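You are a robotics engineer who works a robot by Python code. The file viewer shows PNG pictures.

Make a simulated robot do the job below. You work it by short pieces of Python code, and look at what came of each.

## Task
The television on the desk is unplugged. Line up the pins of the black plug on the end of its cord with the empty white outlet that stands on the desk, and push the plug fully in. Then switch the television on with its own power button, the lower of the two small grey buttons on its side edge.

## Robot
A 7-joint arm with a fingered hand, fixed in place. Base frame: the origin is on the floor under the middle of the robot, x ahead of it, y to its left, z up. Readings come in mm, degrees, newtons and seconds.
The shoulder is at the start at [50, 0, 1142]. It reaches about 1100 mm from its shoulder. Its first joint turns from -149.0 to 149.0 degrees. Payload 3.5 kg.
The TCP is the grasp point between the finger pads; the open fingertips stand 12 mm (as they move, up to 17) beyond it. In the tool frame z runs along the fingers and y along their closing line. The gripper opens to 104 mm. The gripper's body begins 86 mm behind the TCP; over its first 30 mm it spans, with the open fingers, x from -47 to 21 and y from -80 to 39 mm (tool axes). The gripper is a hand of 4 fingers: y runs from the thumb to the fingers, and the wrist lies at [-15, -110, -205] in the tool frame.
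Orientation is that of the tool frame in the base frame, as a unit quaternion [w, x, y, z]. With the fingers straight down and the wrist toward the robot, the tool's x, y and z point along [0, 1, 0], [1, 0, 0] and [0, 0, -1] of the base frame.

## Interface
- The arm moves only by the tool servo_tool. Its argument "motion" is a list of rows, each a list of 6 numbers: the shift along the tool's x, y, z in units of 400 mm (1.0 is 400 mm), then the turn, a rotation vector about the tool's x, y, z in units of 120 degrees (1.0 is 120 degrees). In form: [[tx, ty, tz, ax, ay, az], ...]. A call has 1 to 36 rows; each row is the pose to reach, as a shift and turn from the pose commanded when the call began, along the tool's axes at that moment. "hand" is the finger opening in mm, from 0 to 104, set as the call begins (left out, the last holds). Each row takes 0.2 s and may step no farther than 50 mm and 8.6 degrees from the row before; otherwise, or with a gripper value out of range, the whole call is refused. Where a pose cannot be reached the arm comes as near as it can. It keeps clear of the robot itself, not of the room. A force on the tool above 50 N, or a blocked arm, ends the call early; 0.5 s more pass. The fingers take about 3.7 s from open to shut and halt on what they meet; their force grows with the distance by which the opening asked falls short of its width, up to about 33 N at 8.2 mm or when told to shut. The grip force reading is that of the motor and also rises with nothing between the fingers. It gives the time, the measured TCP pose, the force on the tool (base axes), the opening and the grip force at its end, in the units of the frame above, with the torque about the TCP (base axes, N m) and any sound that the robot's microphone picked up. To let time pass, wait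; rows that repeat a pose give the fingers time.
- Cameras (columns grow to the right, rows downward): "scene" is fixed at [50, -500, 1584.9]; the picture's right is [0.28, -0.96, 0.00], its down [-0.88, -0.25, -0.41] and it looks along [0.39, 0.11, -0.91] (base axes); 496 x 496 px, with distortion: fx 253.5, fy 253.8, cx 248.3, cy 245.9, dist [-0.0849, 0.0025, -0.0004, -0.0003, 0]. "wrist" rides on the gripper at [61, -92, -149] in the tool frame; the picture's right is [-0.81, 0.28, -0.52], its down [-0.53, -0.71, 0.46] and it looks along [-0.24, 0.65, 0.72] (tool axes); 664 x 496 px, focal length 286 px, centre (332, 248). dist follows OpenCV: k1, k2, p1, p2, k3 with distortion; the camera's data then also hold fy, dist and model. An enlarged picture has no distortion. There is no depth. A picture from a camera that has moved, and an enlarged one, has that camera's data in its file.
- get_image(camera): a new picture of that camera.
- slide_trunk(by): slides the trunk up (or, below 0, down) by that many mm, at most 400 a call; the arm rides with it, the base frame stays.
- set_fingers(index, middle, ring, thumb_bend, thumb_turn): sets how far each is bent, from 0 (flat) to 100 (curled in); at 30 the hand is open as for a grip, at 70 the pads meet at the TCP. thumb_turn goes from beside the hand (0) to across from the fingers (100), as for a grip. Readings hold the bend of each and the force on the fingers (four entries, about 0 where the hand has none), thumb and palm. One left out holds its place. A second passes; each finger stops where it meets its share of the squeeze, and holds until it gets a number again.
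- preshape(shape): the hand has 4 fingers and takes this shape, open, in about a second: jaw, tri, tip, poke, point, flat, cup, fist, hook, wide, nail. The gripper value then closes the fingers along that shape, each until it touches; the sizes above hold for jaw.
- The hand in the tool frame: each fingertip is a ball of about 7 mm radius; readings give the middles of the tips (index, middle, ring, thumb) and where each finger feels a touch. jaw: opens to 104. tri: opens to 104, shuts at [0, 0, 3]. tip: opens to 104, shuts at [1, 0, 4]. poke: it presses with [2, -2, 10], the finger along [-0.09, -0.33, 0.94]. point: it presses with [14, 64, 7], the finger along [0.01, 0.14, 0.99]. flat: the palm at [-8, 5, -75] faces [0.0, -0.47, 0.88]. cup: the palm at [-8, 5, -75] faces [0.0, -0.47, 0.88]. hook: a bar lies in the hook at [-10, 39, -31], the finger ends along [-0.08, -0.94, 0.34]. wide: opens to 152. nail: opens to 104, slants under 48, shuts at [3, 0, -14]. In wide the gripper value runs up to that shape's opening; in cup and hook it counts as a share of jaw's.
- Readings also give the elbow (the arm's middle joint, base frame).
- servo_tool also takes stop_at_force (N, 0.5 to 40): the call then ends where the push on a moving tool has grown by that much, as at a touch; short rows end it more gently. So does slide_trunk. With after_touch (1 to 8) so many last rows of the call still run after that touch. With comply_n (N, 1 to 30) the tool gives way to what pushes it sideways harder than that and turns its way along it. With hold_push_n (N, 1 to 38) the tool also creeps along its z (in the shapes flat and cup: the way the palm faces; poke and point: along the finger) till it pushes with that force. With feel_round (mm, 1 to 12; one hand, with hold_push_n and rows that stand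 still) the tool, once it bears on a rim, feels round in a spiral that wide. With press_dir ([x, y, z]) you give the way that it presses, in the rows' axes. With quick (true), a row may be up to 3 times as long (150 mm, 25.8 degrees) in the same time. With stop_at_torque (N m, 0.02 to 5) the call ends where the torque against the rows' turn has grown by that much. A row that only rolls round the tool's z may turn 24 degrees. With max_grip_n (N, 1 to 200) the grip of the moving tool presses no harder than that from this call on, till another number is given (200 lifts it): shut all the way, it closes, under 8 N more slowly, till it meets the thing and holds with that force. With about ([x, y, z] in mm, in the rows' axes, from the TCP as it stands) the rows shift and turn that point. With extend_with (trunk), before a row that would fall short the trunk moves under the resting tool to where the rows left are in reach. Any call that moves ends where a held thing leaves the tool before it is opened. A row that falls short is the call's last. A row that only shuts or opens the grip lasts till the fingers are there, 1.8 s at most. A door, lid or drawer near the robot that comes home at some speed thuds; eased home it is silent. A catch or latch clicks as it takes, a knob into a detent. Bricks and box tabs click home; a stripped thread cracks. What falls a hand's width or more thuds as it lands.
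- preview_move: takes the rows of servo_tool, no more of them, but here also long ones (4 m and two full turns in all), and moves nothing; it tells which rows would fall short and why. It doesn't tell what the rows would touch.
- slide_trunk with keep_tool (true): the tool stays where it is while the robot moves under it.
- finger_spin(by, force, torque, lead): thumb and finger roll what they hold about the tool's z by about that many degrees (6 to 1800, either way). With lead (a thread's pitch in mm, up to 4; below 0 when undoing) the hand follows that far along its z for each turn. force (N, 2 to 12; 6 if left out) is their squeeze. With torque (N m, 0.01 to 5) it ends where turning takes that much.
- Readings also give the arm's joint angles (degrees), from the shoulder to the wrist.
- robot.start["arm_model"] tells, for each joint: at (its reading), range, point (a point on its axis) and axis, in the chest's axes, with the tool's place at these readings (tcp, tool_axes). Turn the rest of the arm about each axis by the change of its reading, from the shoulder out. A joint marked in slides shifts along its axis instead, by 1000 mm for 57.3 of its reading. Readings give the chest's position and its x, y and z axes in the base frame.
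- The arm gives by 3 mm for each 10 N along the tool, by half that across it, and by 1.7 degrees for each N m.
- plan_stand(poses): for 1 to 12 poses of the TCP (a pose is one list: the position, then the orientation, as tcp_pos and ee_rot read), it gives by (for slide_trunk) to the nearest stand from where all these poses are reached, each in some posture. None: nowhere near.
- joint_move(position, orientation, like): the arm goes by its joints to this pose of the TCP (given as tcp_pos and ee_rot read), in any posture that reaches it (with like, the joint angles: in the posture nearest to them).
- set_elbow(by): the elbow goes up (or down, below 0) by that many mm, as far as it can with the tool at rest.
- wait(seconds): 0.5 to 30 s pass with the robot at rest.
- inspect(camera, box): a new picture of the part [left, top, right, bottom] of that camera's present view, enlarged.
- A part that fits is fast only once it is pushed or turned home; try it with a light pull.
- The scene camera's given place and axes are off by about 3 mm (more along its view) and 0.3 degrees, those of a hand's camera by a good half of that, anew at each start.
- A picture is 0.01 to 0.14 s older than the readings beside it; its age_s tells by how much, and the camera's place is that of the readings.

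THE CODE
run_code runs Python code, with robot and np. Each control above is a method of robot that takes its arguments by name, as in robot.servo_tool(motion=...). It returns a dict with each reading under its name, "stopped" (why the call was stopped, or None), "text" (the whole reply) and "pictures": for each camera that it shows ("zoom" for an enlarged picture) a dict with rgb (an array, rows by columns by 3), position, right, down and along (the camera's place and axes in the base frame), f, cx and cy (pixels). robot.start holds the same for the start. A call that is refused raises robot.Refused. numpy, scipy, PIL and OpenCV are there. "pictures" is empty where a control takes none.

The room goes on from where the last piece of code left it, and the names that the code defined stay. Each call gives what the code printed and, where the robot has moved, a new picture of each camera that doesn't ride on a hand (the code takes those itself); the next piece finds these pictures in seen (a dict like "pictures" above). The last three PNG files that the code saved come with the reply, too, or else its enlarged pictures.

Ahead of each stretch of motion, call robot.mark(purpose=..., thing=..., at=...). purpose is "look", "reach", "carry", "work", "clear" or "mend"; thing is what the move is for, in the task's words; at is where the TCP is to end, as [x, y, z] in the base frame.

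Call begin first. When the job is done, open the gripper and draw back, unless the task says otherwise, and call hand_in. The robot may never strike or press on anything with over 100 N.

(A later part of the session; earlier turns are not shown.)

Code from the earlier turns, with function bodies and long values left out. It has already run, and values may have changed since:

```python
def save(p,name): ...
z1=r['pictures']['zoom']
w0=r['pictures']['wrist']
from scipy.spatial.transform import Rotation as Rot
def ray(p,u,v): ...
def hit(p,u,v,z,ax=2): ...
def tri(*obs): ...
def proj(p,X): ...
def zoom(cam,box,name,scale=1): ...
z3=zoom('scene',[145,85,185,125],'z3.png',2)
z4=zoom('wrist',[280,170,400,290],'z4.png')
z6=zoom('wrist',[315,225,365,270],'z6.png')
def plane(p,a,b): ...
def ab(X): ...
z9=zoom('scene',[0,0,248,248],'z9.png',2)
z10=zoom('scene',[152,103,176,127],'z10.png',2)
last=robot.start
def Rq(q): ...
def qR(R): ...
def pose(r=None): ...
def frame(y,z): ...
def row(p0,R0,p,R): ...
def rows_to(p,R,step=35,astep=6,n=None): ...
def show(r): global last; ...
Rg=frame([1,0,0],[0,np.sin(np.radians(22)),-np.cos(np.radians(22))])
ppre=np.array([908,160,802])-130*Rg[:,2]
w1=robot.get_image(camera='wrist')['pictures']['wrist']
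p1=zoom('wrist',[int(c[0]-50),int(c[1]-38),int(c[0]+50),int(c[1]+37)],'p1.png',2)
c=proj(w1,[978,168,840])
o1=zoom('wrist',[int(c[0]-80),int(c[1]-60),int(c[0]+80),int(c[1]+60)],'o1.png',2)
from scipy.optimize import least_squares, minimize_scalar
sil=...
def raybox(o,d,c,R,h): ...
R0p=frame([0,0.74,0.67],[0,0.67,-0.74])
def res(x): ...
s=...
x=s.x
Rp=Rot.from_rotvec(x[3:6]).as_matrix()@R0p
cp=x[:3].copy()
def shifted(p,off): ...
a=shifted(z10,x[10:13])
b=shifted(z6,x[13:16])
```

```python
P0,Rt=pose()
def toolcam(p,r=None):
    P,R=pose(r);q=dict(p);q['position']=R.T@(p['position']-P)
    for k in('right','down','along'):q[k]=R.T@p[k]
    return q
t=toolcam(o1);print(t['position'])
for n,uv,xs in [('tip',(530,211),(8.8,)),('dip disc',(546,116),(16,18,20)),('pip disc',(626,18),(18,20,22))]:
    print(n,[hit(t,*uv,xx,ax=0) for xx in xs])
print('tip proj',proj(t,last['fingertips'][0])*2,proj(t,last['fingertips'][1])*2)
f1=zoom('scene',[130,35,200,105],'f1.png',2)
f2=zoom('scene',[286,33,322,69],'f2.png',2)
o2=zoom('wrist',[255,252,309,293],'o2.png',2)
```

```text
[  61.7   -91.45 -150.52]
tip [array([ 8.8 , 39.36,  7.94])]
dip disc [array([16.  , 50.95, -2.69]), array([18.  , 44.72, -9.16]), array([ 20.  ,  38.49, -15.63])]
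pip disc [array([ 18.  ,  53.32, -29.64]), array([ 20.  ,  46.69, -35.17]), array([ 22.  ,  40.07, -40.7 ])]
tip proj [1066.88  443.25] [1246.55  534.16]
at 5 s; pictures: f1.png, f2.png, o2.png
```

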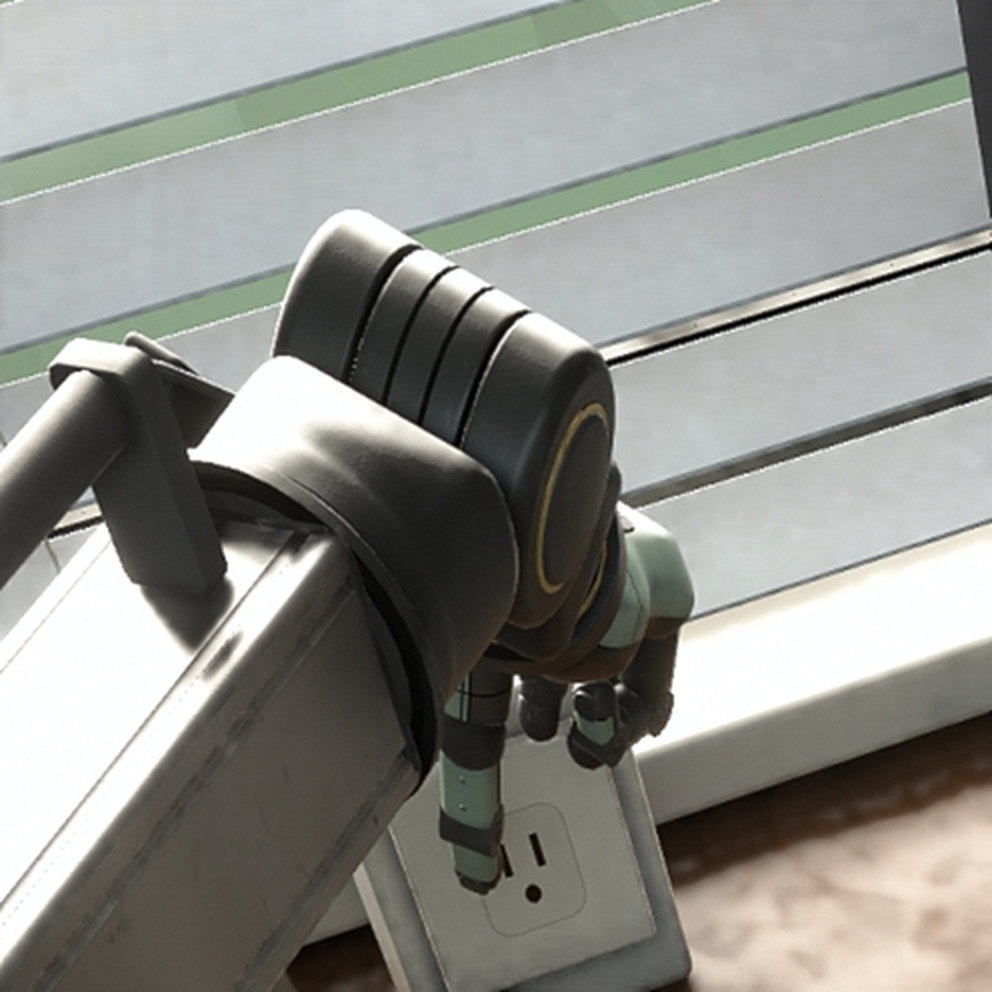

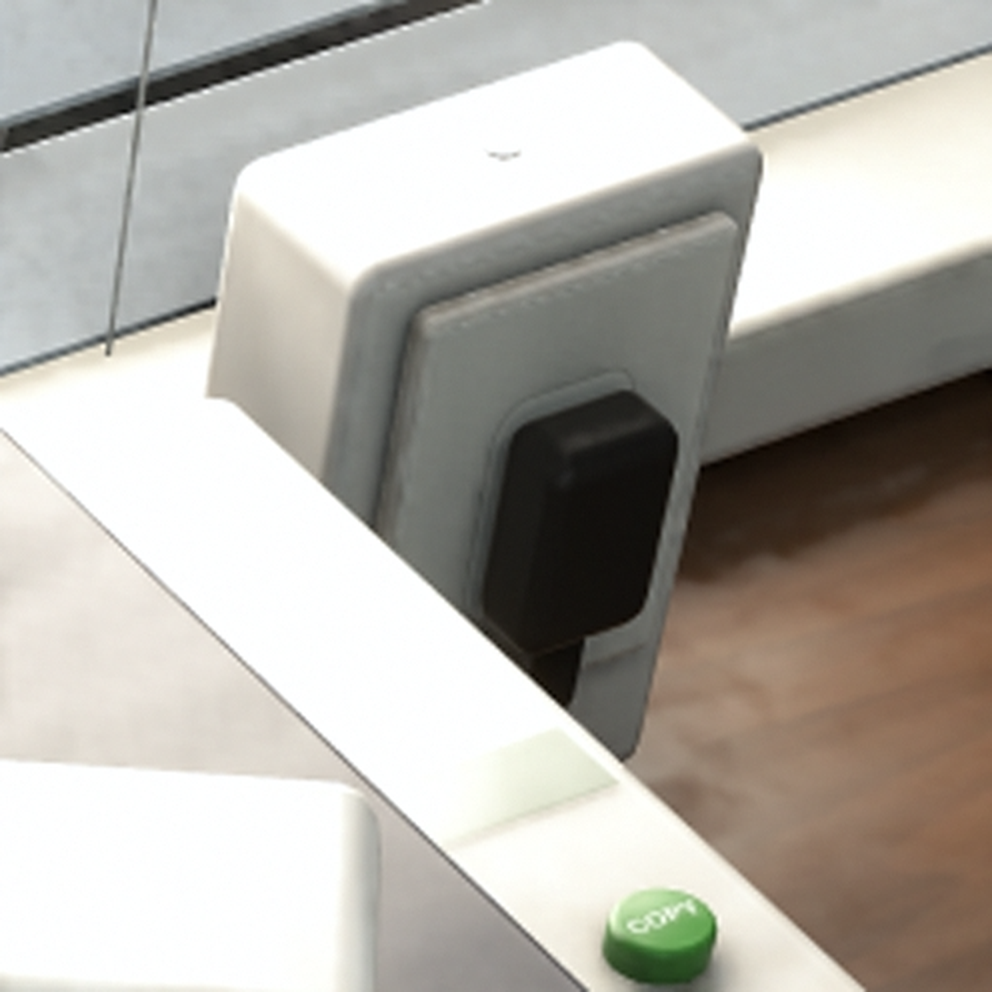

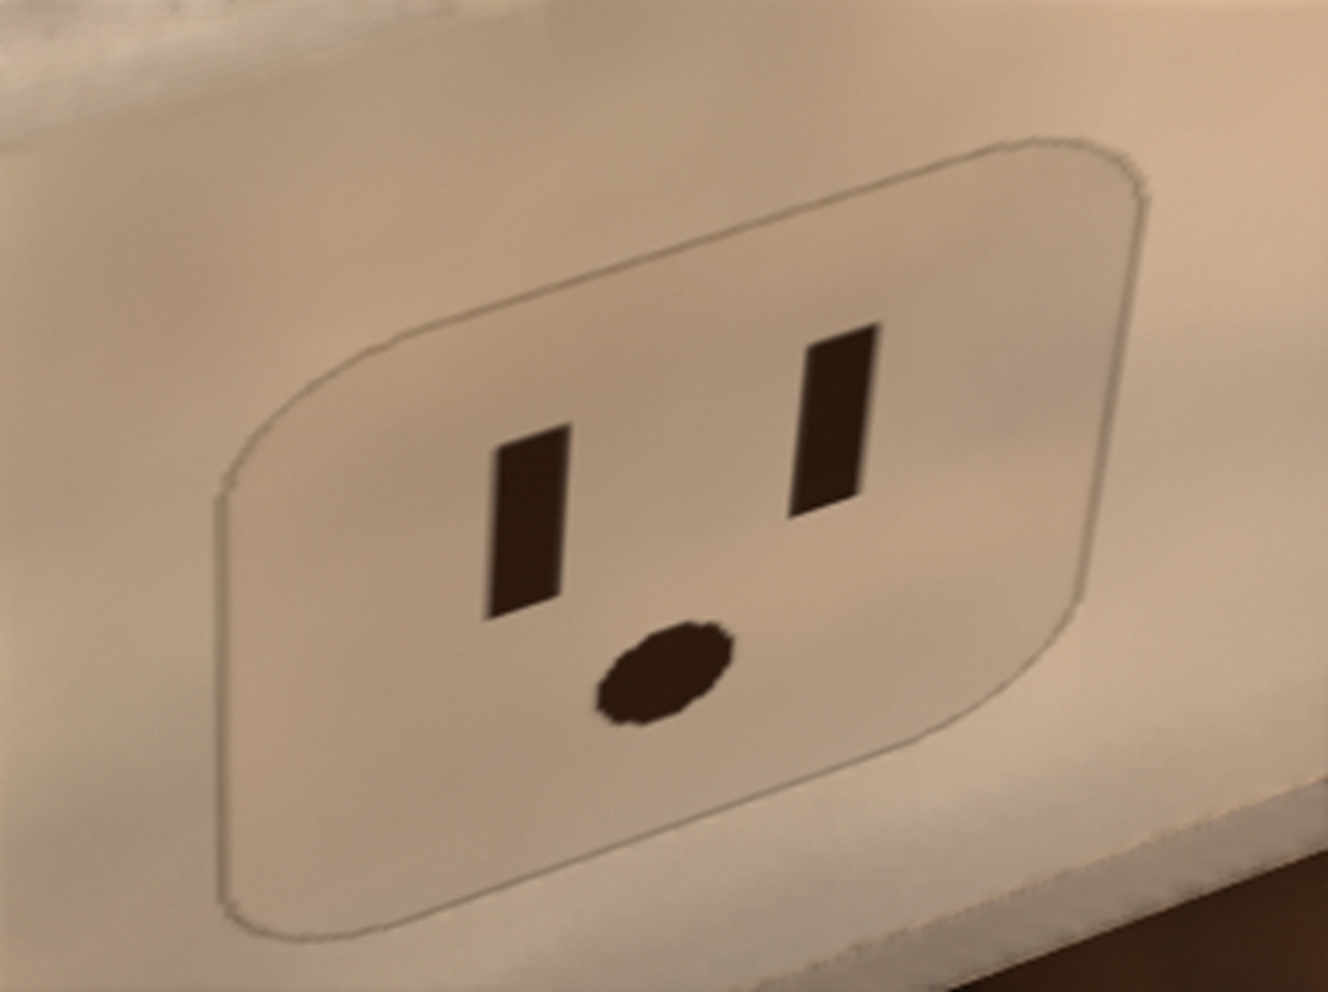

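```python
def Ry(deg): return Rot.from_euler('y',deg,degrees=True).as_matrix()
# tool frame aligned with plug: x=up, y=right, z=pins
Rpl=np.column_stack([Rp[:,1],-Rp[:,0],Rp[:,2]])
Rg=Rpl@Ry(-14);print(Rg.T)
pg=cp-4.5*Rg[:,2]-1.5*Rg[:,1]-1.5*Rg[:,0];print(pg)
robot.mark(purpose='reach',thing='black plug',at=[float(v) for v in pg])
show(robot.servo_tool(motion=rows_to(pg-45*Rg[:,2],Rg,n=6),hand=47))
w2=robot.get_image(camera='wrist')['pictures']['wrist'];save(w2,'w2.png');r2=last
def zat(w,X,half,name,cam='wrist'):
    c=proj(w,X);hh=half*496/664 if cam=='wrist' else half
    return zoom(cam,[int(c[0]-half),int(c[1]-hh),int(c[0]+half),int(c[1]+hh)],name,2)
p2=zat(w2,cp,64,'p2.png')
o3=zat(w2,[965,159,851],56,'o3.png')
```

```text
[[ 0.02  0.87  0.49]
 [ 1.   -0.02 -0.01]
 [ 0.    0.49 -0.87]]
[909.08 155.19 803.42]
stopped None
time 6.7
tcp_pos [910.3, 133.3, 843.8]
ee_rot [-0.183, 0.69, 0.677, 0.179]
force [0.3, 0.8, -0.4]
moment [0.0, 0.0, -0.01]
grip_width 47.7
grasp_force 0.2
bend [52.0, 52.0, 95.0, 52.0, 100.0]
finger forces [0.0, 0.1, 0.1, 0.1, 0.1, 0.1]
fingertips [[9.0, 30.1, 3.8], [-9.1, 30.9, 3.9], [-25.3, -7.0, -55.1], [-0.7, -31.3, 2.7]]
joint angles [-1.6, 80.4, 10.3, 10.3, 32.1, -44.0, -3.3]
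* joints allow a turn about the tool's z of [90.0, -80.0]
at 7 s; pictures: scene, w2.png, p2.png, o3.png
```

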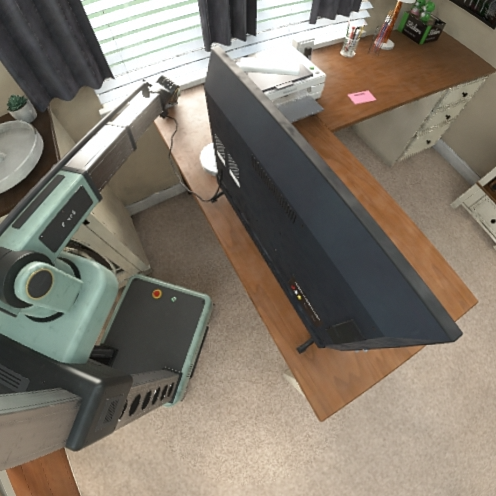

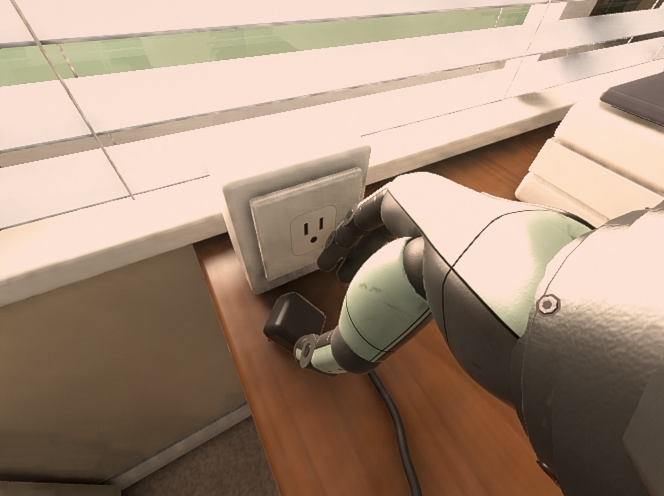

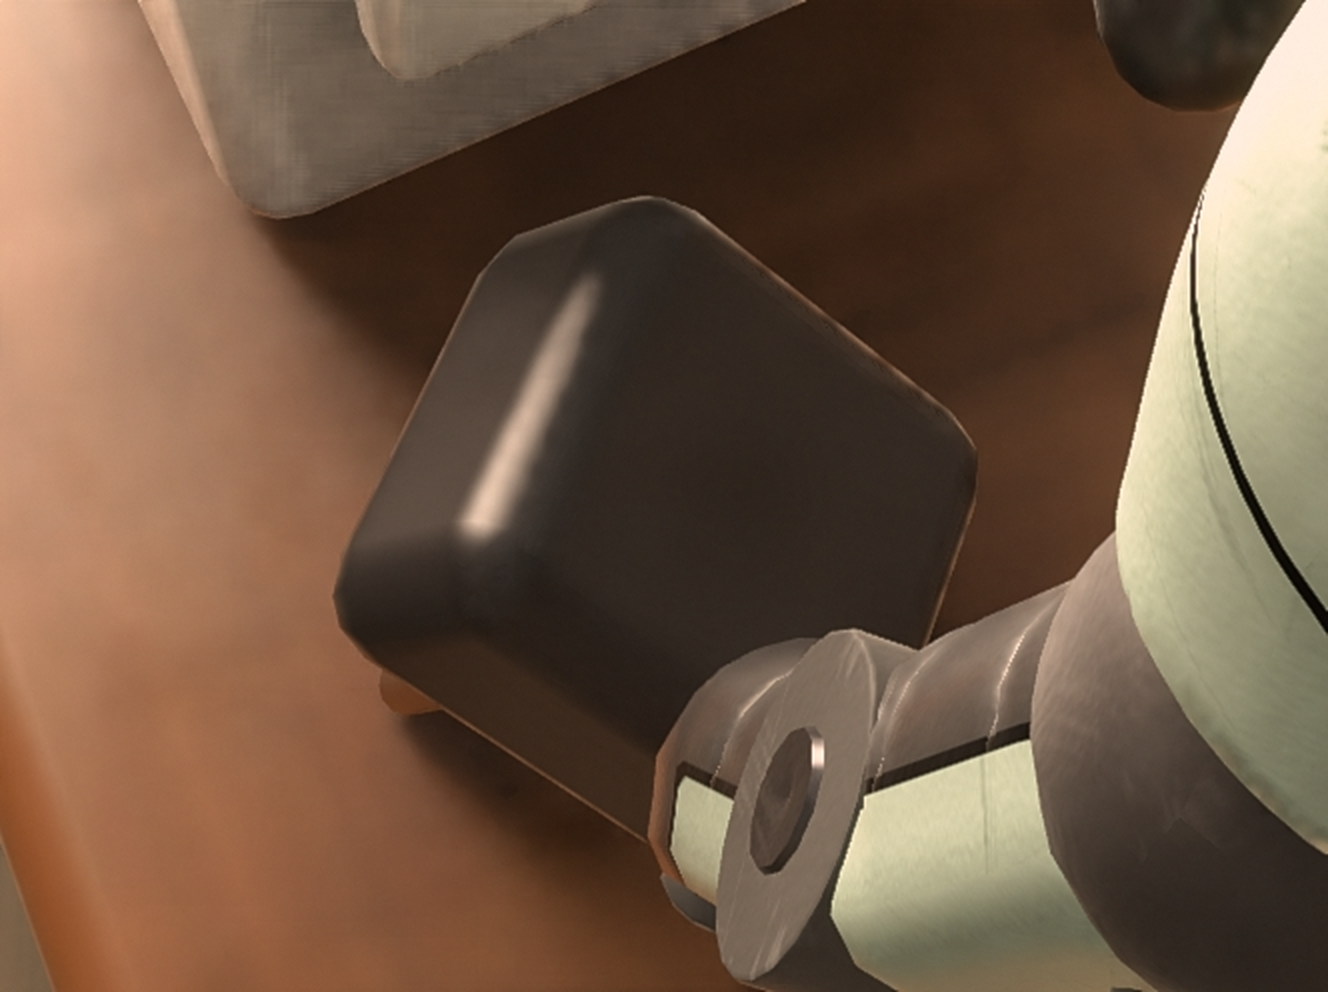

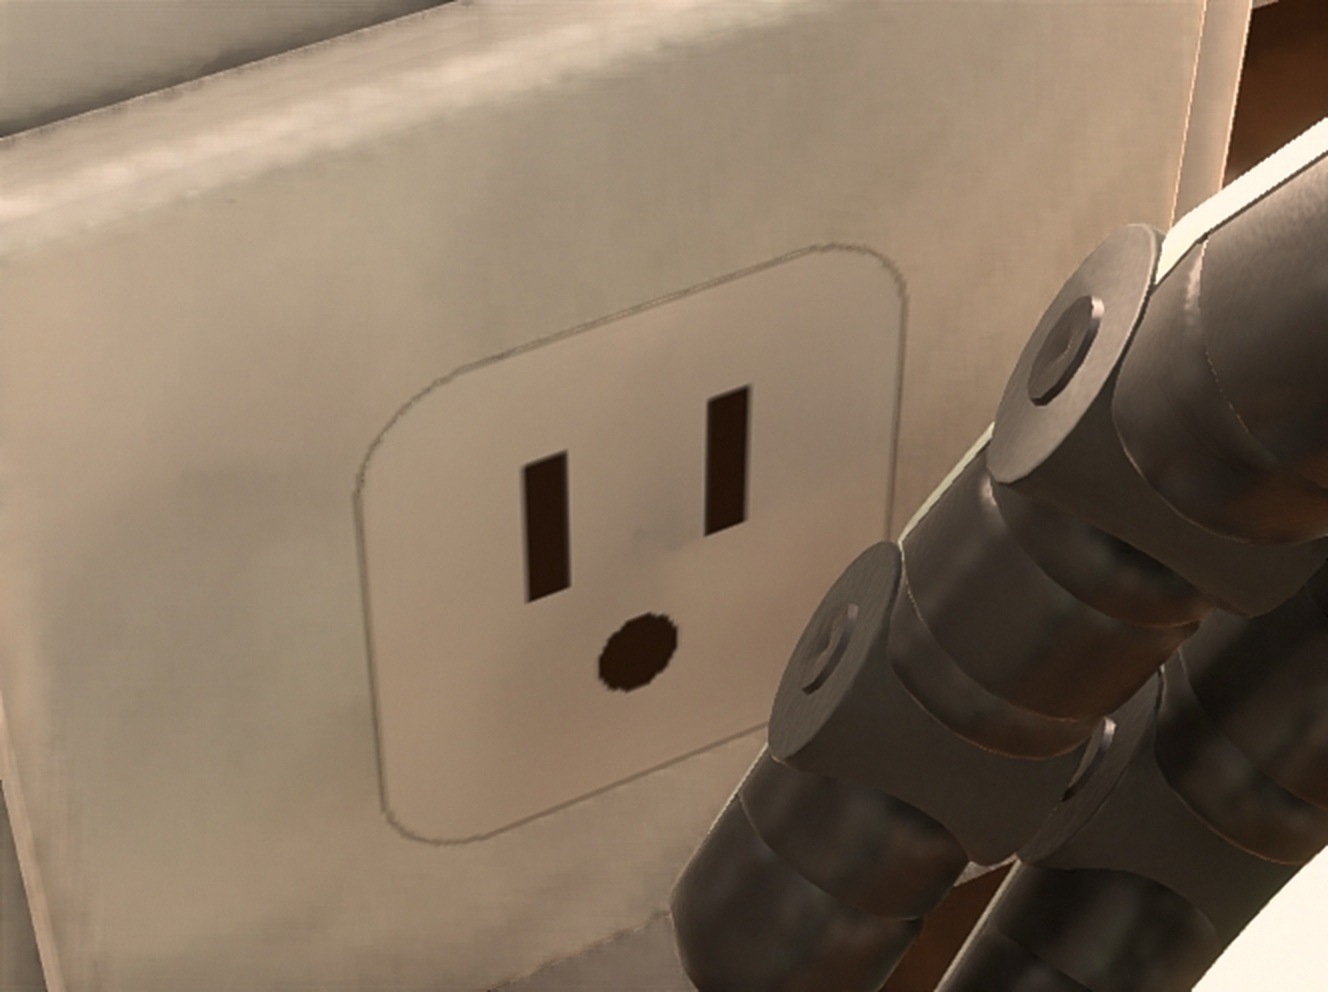

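```python
sil['p2']=(p2,np.array([(650,196),(610,202),(565,219),(518,236),(480,275),(440,358),(390,462),(345,555),(334,595),(342,628),(380,667),(460,722),(550,780),(640,838),(932,635),(955,560),(975,490),(976,455),(950,412),(880,355),(790,285),(700,215)])/2)
def res(x):
    c=x[:3];R=Rot.from_rotvec(x[3:6]).as_matrix()@R0p;h=x[6:9]-x[9];out=[]
    for k,(p,pts) in sil.items():
        off={'p2':np.zeros(3),'z10':x[10:13],'z6':x[13:16],'p1':x[16:19]}[k];w={'p1':1/.2,'p2':1/.2,'z10':1/.5,'z6':1/.4}[k]
        for u,v in pts:
            o,d=ray(p,u,v);out.append(w*(raybox(o+off,d,c,R,h)-x[9]))
    return np.r_[out,x[10:13]/5,x[13:16]/2,x[16:19]/.7]
s=least_squares(res,np.r_[x[:16],0,0,0],x_scale=np.r_[1,1,1,.02,.02,.02,np.ones(13)])
x=s.x;print(x,s.cost);Rp=Rot.from_rotvec(x[3:6]).as_matrix()@R0p;cp=x[:3].copy();print(Rp.T.round(3))
print(np.sqrt(np.diag(np.linalg.inv(s.jac.T@s.jac))))
P,R=pose();print('plug in tool',R.T@(cp-P))
c2=np.array([(496,449),(571,423),(559,595),(487,621),(807,347),(881,322),(858,494),(789,518),(665,673)])/2
c3=np.array([(521,466),(567,450),(570,586),(527,603),(708,400),(750,384),(746,520),(705,536),(638,652)])/2
for a_,b_ in zip(c2,c3):
    X,e=tri((o2,*a_),(o3,*b_));print(X,ab(X),e)
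print('FLB',tri((z4,256,246),(o1,127,446),(p2,130,107)))
```

```text
[909.12 158.23 799.08   0.02   0.01  -0.02  17.92  19.8   11.95   5.92
  -5.25   1.21  -3.93  -1.89  -1.69  -0.4   -1.66  -0.53  -0.65] 11.673681178992837
[[-1.    0.02  0.01]
 [ 0.02  0.73  0.69]
 [ 0.01  0.69 -0.73]]
[0.58 0.29 1.29 0.01 0.01 0.01 0.14 0.15 0.14 0.29 3.08 2.42 2.53 1.29
 0.84 1.42 0.21 0.13 0.53]
plug in tool [-0.49 -1.13 51.2 ]
[964.12 168.61 852.28] [800.96 562.51 852.28] [0.07, 0.07]
[966.53 166.39 852.12] [801.1  565.78 852.12] [0.14, 0.14]
[966.84 166.55 839.07] [801.43 565.89 839.07] [0.15, 0.15]
[964.61 168.79 838.95] [801.44 562.72 838.95] [0.1, 0.1]
[973.49 159.11 852.36] [800.87 575.86 852.36] [0.22, 0.22]
[975.83 156.88 852.33] [800.95 579.08 852.33] [0.18, 0.18]
[976.11 157.   839.35] [801.23 579.2  839.35] [0.24, 0.24]
[974.   159.27 839.14] [801.34 576.1  839.14] [0.2, 0.2]
[970.72 163.02 829.59] [801.67 571.13 829.59] [0.16, 0.16]
FLB (array([936.98, 207.33, 779.21]), [0.59, 0.53, 1.1])
at 7 s; pictures: none, as the robot has not moved
```

```python
o2s=shifted(o2,x[16:19]);z3s=shifted(z3,x[10:13])
X,e=tri((o2s,*c2[8]),(o3,*c3[8]));print(ab(X),e)
X,e=tri((o2s,*c2[8]),(o3,*c3[8]),(z3s,253,173.5));print(ab(X),e)
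def rel(d,n=3,rv=(0,0,0)):
    return [[float(v) for v in np.r_[np.array(d)*i/n/400,np.array(rv)*i/n/120]] for i in range(1,n+1)]
show(robot.servo_tool(motion=rel([-2,-2.3,46.5],5),stop_at_force=5))
w3=robot.get_image(camera='wrist')['pictures']['wrist'];save(w3,'w3.png');r3=last
p3=zat(w3,cp,90,'p3.png')
P,R=pose();print('plug in tool',R.T@(cp-P))
```

```text
[795.43 567.94 837.26] [0.12, 0.12]
[795.88 568.31 836.67] [0.29, 0.02, 0.3]
stopped None
time 9.0
tcp_pos [907.1, 153.5, 802.4]
ee_rot [-0.182, 0.691, 0.677, 0.179]
force [-0.2, -0.1, 0.0]
moment [0.0, 0.01, -0.01]
grip_width 47.7
grasp_force 0.1
bend [52.0, 52.0, 95.0, 52.0, 100.0]
finger forces [0.0, 0.1, 0.0, 0.1, 0.1, 0.1]
fingertips [[9.0, 30.1, 3.8], [-9.1, 30.9, 3.9], [-25.3, -7.0, -55.1], [-0.7, -31.3, 2.7]]
joint angles [-3.1, 77.5, 10.5, 10.5, 32.8, -40.6, -3.8]
* joints allow a turn about the tool's z of [90.0, -70.0]
plug in tool [2.51 1.96 5.22]
at 9 s; pictures: scene, w3.png, p3.png
```

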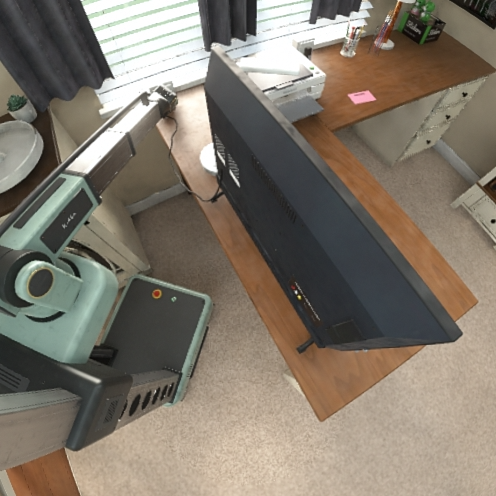

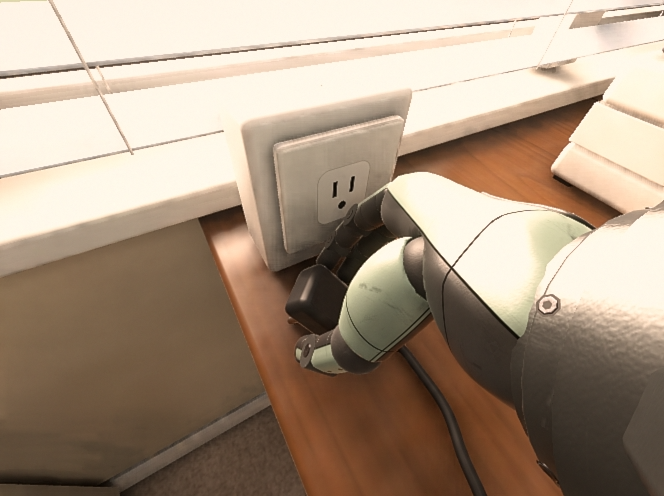

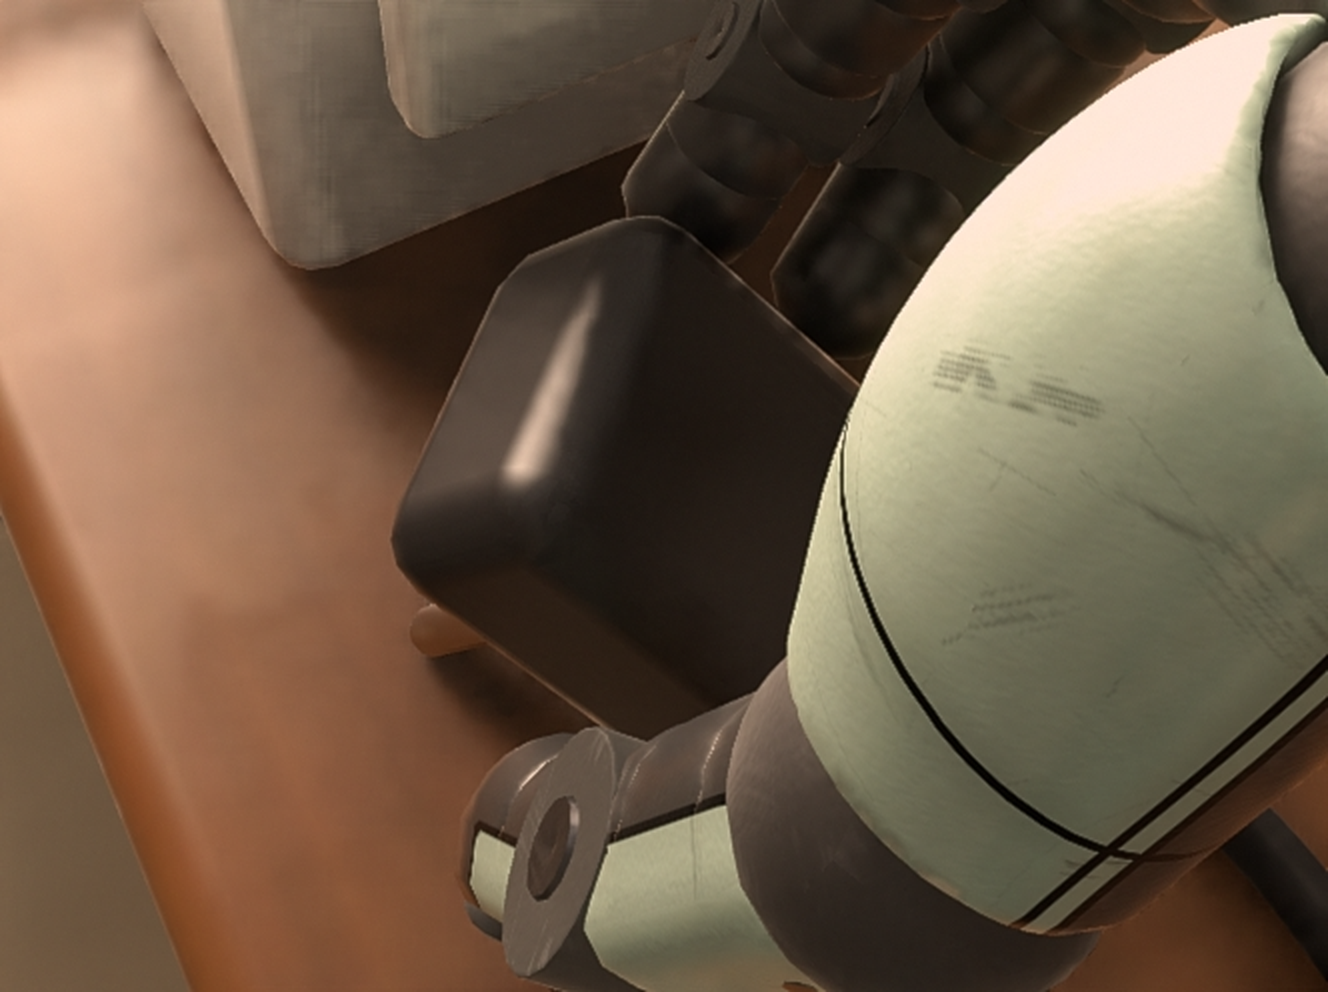

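```python
H=np.array([18,20,12.]);RR=6.
def fitplug(p,pts,c0,Rp0,pin=None,rw=0.1):
    def res(x):
        R=Rot.from_rotvec(x[3:6]).as_matrix()@Rp0
        out=[(raybox(*ray(p,u,v),x[:3],R,H-RR-0.1)-RR)/.15 for u,v in pts]
        if pin is not None:
            o,d=ray(p,*pin);q=x[:3]+R@PIN-o;out+=list((q-d*(q@d))/.2)
        return np.r_[out,x[3:6]/rw]
    s=least_squares(res,np.r_[c0,0,0,0],x_scale=np.r_[1,1,1,.02,.02,.02])
    return s.x[:3],Rot.from_rotvec(s.x[3:6]).as_matrix()@Rp0,s.cost,np.sqrt(np.diag(np.linalg.inv(s.jac.T@s.jac)))
s3=np.array([(645,216),(610,222),(570,238),(528,255),(499,288),(465,365),(430,440),(400,508),(391,538),(397,564),(425,597),(500,653),(600,724),(855,383),(770,305),(685,230)])/2
c_,R_,cost,sd=fitplug(p3,s3,cp,Rp,rw=.01);print(c_,R_.T,cost,sd,R.T@(c_-P))
o,d=ray(p3,436/2,632/2);o=R_.T@(o-c_);d=R_.T@d;print([o+d*(xx-o[0])/d[0] for xx in (6.35,9.5)])
o4=zat(w3,[965,162,846],56,'o4.png')
o5=zat(w3,[965,162,846],130,'o5.png')
```

```text
[910.11 158.65 798.47] [[-1.    0.02  0.01]
 [ 0.02  0.72  0.69]
 [ 0.01  0.69 -0.72]] 3.5856804516303935 [0.3  0.15 0.47 0.01 0.01 0.01] [2.6  2.96 5.97]
[array([ 6.35, -3.4 , 33.92]), array([ 9.5 ,  0.17, 27.73])]
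at 9 s; pictures: o4.png, o5.png
```

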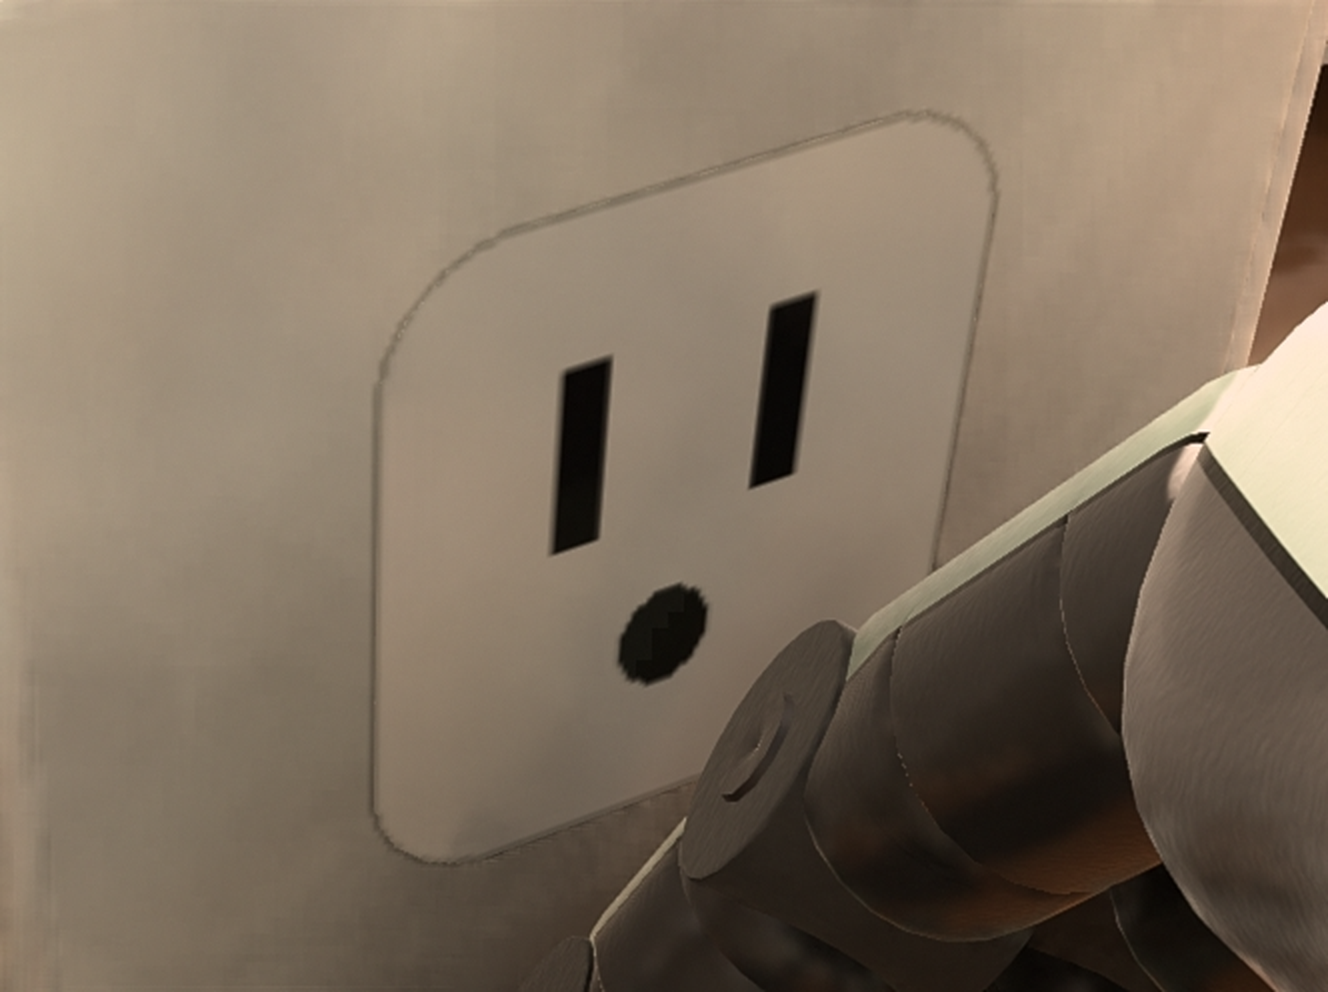

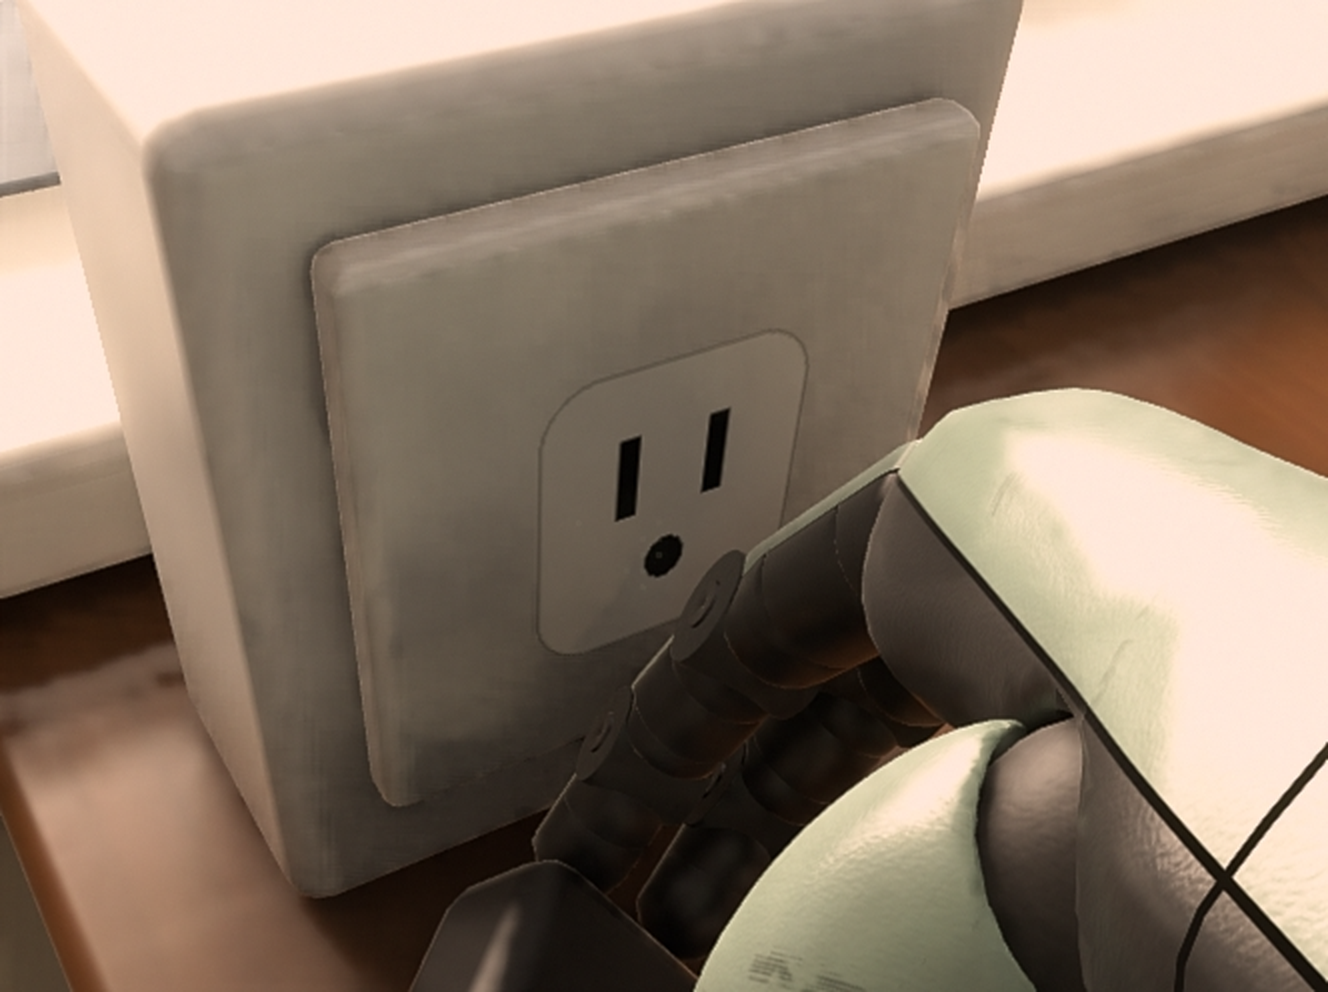

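```python
m=rel([0,1.3,1.5],1)
show(robot.servo_tool(motion=m*7,hand=0))
print(last['text'])
w4=robot.get_image(camera='wrist')['pictures']['wrist'];r4=last
p4=zat(w4,cp,90,'p4.png')
```

```text
stopped None
time 10.8
tcp_pos [909.4, 153.9, 800.9]
ee_rot [-0.183, 0.69, 0.677, 0.178]
force [-0.7, -1.1, 0.6]
moment [-0.01, 0.0, -0.01]
grip_width 26.8
grasp_force 33.1
bend [58.0, 58.0, 100.0, 58.0, 100.0]
finger forces [15.9, 15.4, 0.1, 0.0, 31.5, 0.0]
fingertips [[8.6, 21.5, 3.8], [-7.5, 22.9, 2.9], [-25.3, -6.2, -61.8], [-0.3, -22.0, 3.0]]
joint angles [-3.1, 77.3, 10.5, 10.5, 32.8, -40.5, -3.8]
* mean force [0.1, 0.15, 0.28]
* touch [[8.2, 19.2, 3.6], [-8.1, 19.0, 3.1], None, [0.3, -16.3, 3.3]]
* joints allow a turn about the tool's z of [90.0, -70.0]
time: 10.8
tcp_pos: [909.4, 153.9, 800.9]
ee_rot: [-0.183, 0.69, 0.677, 0.178]
force: [-0.7, -1.1, 0.6]
mean force: [0.1, 0.15, 0.28]
moment: [-0.01, 0.0, -0.01]
grip_width: 26.8
grasp_force: 33.1
shape: tri
bend: [58.0, 58.0, 100.0, 58.0, 100.0]
finger forces: [15.9, 15.4, 0.1, 0.0, 31.5, 0.0]
fingertips: [[8.6, 21.5, 3.8], [-7.5, 22.9, 2.9], [-25.3, -6.2, -61.8], [-0.3, -22.0, 3.0]]
touch: [[8.2, 19.2, 3.6], [-8.1, 19.0, 3.1], -, [0.3, -16.3, 3.3]]
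joint angles: [-3.1, 77.3, 10.5, 10.5, 32.8, -40.5, -3.8]
elbow: [702.7, 35.7, 996.9]
joints allow a turn about the tool's z of: [90.0, -70.0]
trunk travel left (down, up): [-627.0, 83.0]
chest position: [-0.7, -0.2, 1140.8]
chest axes: [[1.0, 0.0, 0.0], [0.0, 1.0, -0.0005], [0.0, 0.0005, 1.0]]
at 11 s; pictures: scene, p4.png
```

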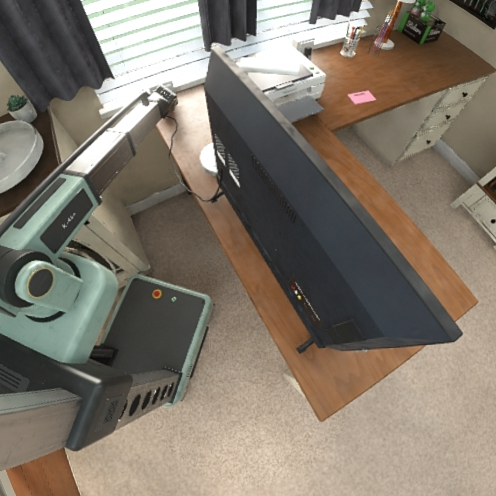

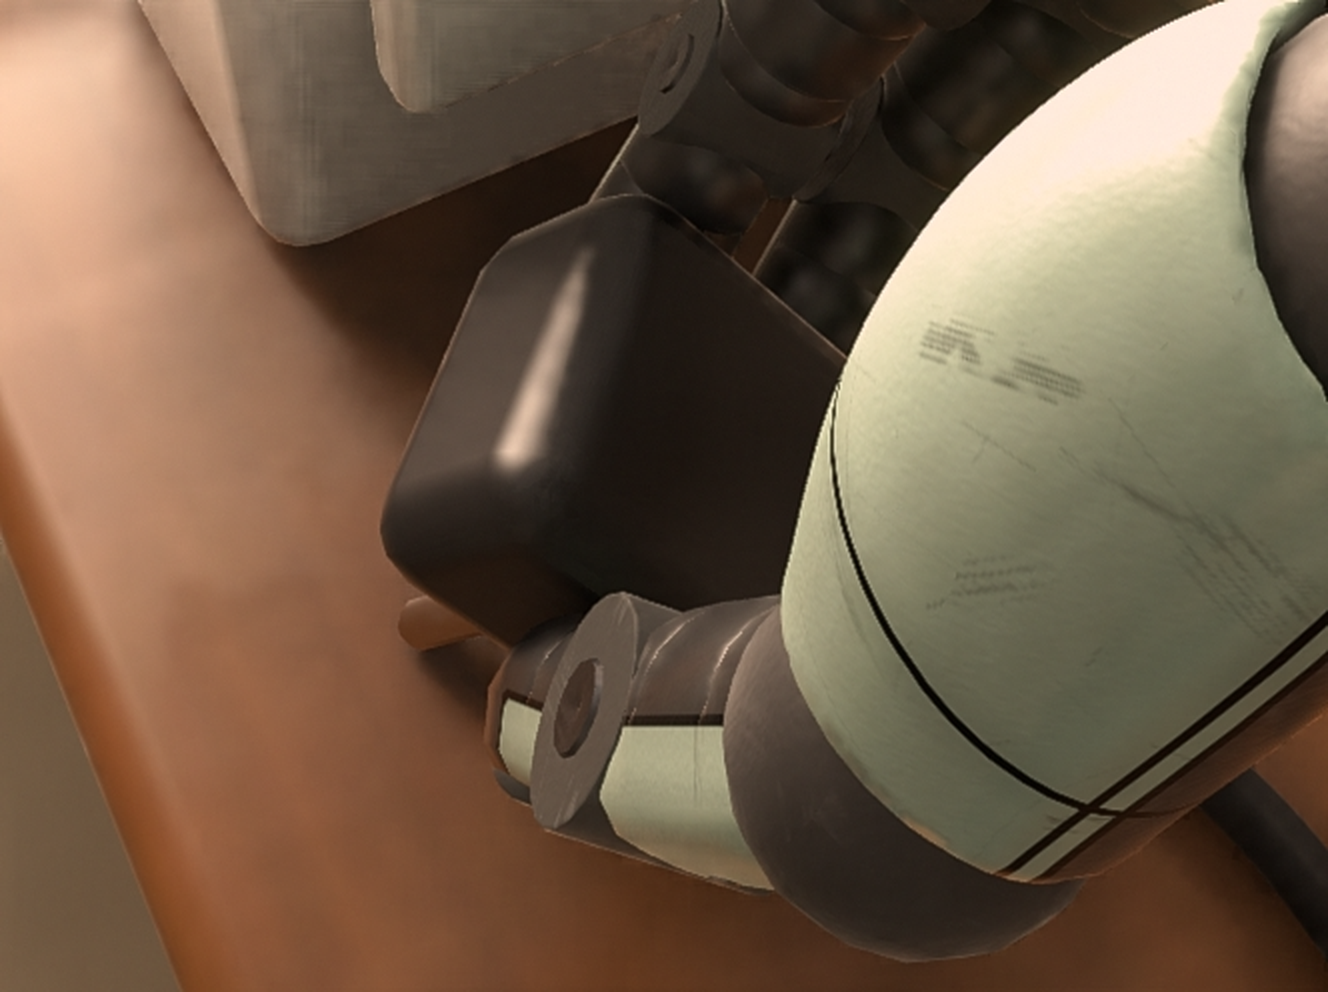

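```python
PIN=np.array([9.5,0,28.3])
s4=np.array([(635,194),(595,200),(550,220),(510,238),(481,273),(450,350),(420,420),(388,497),(381,528),(387,556),(412,584),(460,618),(505,647),(845,360),(760,283),(672,210)])/2
c_,R_,cost,sd=fitplug(p4,s4,cp,Rp,pin=(424/2,624/2),rw=.05);P,R=pose();ct=R.T@(c_-P);Rt=R.T@R_;print(ct,Rt.T.round(3),cost,sd)
c4=np.array([(563,373),(613,354),(599,539),(550,556),(770,307),(819,290),(795,473),(749,490),(662,634)])/2
# outline points of the rounded square: left,right,top,bottom
ol={'o2':dict(l=[(221,550),(222,850)],r=[(1137,250),(1086,560)],t=[(500,304),(950,163)],b=[(450,904),(850,765)]),
    'o3':dict(l=[(358,520),(381,780)],r=[(903,330),(890,520)],t=[(500,356),(780,261)],b=[(520,823),(750,731)]),
    'o4':dict(l=[(377,420),(373,780)],r=[(991,230),(938,540)],t=[(540,224),(870,128)],b=[(510,847),(680,782)])}
views={'o2':(o2,c2),'o3':(o3,c3),'o4':(o4,c4)}
def oframe(yaw): 
    n=np.array([np.cos(yaw),np.sin(yaw),0]);return n,np.array([n[1],-n[0],0]),np.array([0,0,1.])
def onplane(p,u,v,C,yaw,off=0):
    n,r,up=oframe(yaw);o,d=ray(p,u,v);o=o+off;X=o+d*((C-o)@n)/(d@n);return np.array([(X-C)@r,(X-C)@up])
def omodel(g):
    xi,xo,zt,zb,zg=g[:5];return np.array([(-xo,zt),(-xi,zt),(-xi,zb),(-xo,zb),(xi,zt),(xo,zt),(xo,zb),(xi,zb),(0,zg)])
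def ores(x):
    C=x[:3];yaw=x[3];g=x[4:11];out=[]
    for i,(k,(p,cs)) in enumerate(views.items()):
        off=x[11+3*i:14+3*i]
        for uv,mm in zip(cs,omodel(g)): out+=list((onplane(p,*uv,C,yaw,off)-mm)/.12)
        for side,pts in ol[k].items():
            for u,v in pts:
                q=onplane(p,u/2,v/2,C,yaw,off);out.append({'l':q[0]+g[5],'r':q[0]-g[5],'t':q[1]-g[6],'b':q[1]+g[6]}[side]/.2)
        out+=list(off/.7)
    return np.array(out)
so=least_squares(ores,np.r_[965,161,846,np.pi/4,4.8,8,12,0,-9,20,22,np.zeros(9)])
print(so.x,np.degrees(so.x[3]),so.cost);print(np.sqrt(np.diag(np.linalg.inv(so.jac.T@so.jac))))
Co=so.x[:3].copy();yaw=so.x[3];G=so.x[4:11].copy()
# long edges for yaw
for p,a_,b_ in [(o5,(335,240),(930,99)),(o1,(310,390),(995,197)),(o1,(290,890),(940,650)),(p3,(5,520),(190,985))]:
    dd=hit(p,b_[0]/2,b_[1]/2,780)-hit(p,a_[0]/2,a_[1]/2,780);print(np.degrees(np.arctan2(dd[1],dd[0])))
```

```text
[4.47 1.54 4.82] [[-0.02 -1.   -0.01]
 [ 0.97 -0.02 -0.23]
 [ 0.23 -0.01  0.97]] 4.32827925301269 [0.28 0.14 0.43 0.01 0.01 0.01]
[966.66 161.66 844.08   0.79   4.98   8.09  12.2   -0.12  -8.94  19.33
  21.84  -0.68  -0.37  -0.01   0.89   0.42  -0.25  -0.2   -0.04   0.26] 45.03259166194042 11.627304471755497
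[1.45 0.55 1.64 0.   0.06 0.08 0.13 0.07 0.12 0.19 0.21 0.48 0.41 0.67
 0.47 0.42 0.49 0.49 0.42 0.61]
-44.91219751411533
-45.017528883667815
-45.06933471542215
-134.84444889407752
at 11 s; pictures: none, as the robot has not moved
```

```python
yaw=np.radians(45.0);n_,r_,up_=oframe(yaw)
Rpo=np.column_stack([-r_,up_,n_])
Ri=Rpo@Rt.T
pi_=Co-n_*(12+18.5+13)-Ri@ct
print(pi_,Ri.T)
P,R=pose();rv=Rot.from_matrix(R.T@Ri).as_rotvec();print(np.degrees(np.linalg.norm(rv)))
N=14;m=[]
c1=P+np.array([0,0,30])-n_*10;c2_=pi_-n_*14
for i in range(1,N+1):
    t=i/N;s=0.3*t+0.7*(3*t*t-2*t**3)
    p=(1-t)**3*P+3*(1-t)**2*t*c1+3*(1-t)*t*t*c2_+t**3*pi_
    Rk=R@Rot.from_rotvec(rv*s).as_matrix();m.append(row(P,R,p,Rk))
    print(ab(p+Rk@np.array([10.5,36,-9])),ab(p+Rk@(ct+Rt@np.array([-9.5,0,30.5]))),ab(p+Rk@np.array([-35,30,-40])),ab(p+Rk@np.array([-15,-110,-205])))
pv=robot.preview_move(motion=m);print(pv['text'])
if 'every row is in reach' in pv['text']:
    robot.mark(purpose='carry',thing='black plug',at=[float(v) for v in pi_])
    show(robot.servo_tool(motion=m))
    import time;time.sleep(0.5)
    w5=robot.get_image(camera='wrist')['pictures']['wrist'];save(w5,'w5.png');r5=last
    p5=zat(w5,Co-n_*25,80,'p5.png')
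    f5=zoom('scene',[140,85,185,130],'f5.png',2)
```

```text
[930.66 128.05 840.91] [[ 0.18  0.15  0.97]
 [ 0.7  -0.72 -0.02]
 [ 0.69  0.68 -0.24]]
64.4937394334966
[777.43 558.21 820.08] [777.49 523.5  783.51] [732.98 591.1  823.23] [588.36 534.52 975.24]
[774.03 560.79 826.27] [776.82 525.56 790.32] [728.31 592.02 827.17] [580.07 532.32 974.43]
[770.26 564.41 831.99] [776.59 528.67 797.  ] [723.09 593.35 829.9 ] [570.6  529.26 970.84]
[766.19 568.79 837.12] [776.68 532.69 803.53] [717.65 594.85 831.48] [560.81 525.13 964.77]
[761.92 573.65 841.59] [776.96 537.49 809.85] [712.3  596.29 831.97] [551.56 519.78 956.6 ]
[757.57 578.73 845.32] [777.33 542.87 815.9 ] [707.35 597.53 831.49] [543.58 513.24 946.82]
[753.32 583.76 848.28] [777.72 548.64 821.59] [703.07 598.46 830.2 ] [537.47 505.65 935.98]
[749.34 588.54 850.47] [778.11 554.56 826.82] [699.68 599.01 828.29] [533.58 497.33 924.7 ]
[745.83 592.87 851.95] [778.52 560.39 831.49] [697.33 599.2  825.98] [532.   488.67 913.6 ]
[743.01 596.6  852.79] [779.02 565.84 835.52] [696.07 599.05 823.49] [532.61 480.11 903.22]
[741.04 599.63 853.12] [779.75 570.66 838.83] [695.91 598.64 821.04] [535.01 472.12 894.04]
[740.1  601.87 853.07] [780.84 574.58 841.38] [696.76 598.01 818.8 ] [538.67 465.13 886.43]
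[740.33 603.25 852.8 ] [782.49 577.35 843.14] [698.54 597.24 816.96] [542.99 459.5  880.66]
[741.86 603.71 852.44] [784.84 578.72 844.08] [701.12 596.35 815.65] [547.35 455.57 876.97]
every row is in reach
fingertips at the last pose, as now bent (base frame): [[949.0, 117.0, 848.0], [945.0, 113.0, 832.0], [877.0, 87.0, 831.0], [916.0, 146.0, 841.0]]
stopped None
time 14.3
tcp_pos [927.6, 125.8, 840.1]
ee_rot [-0.249, 0.729, 0.294, 0.566]
force [0.3, 0.0, 0.2]
moment [-0.03, 0.02, 0.02]
grip_width 26.2
grasp_force 33.5
bend [58.0, 58.0, 100.0, 58.0, 100.0]
finger forces [15.8, 15.4, 0.0, 0.0, 31.1, 0.0]
fingertips [[8.6, 21.5, 3.8], [-7.5, 22.9, 2.9], [-25.4, -4.5, -66.7], [-0.3, -22.0, 3.0]]
joint angles [-5.1, 68.2, 8.9, 8.9, 164.8, -10.3, -82.3]
* touch [[8.7, 18.8, 4.0], [-8.0, 18.2, 2.9], None, [0.3, -16.9, 3.1]]
* joints allow a turn about the tool's z of [10.0, 0.0]
at 14 s; pictures: scene, w5.png, p5.png, f5.png
```

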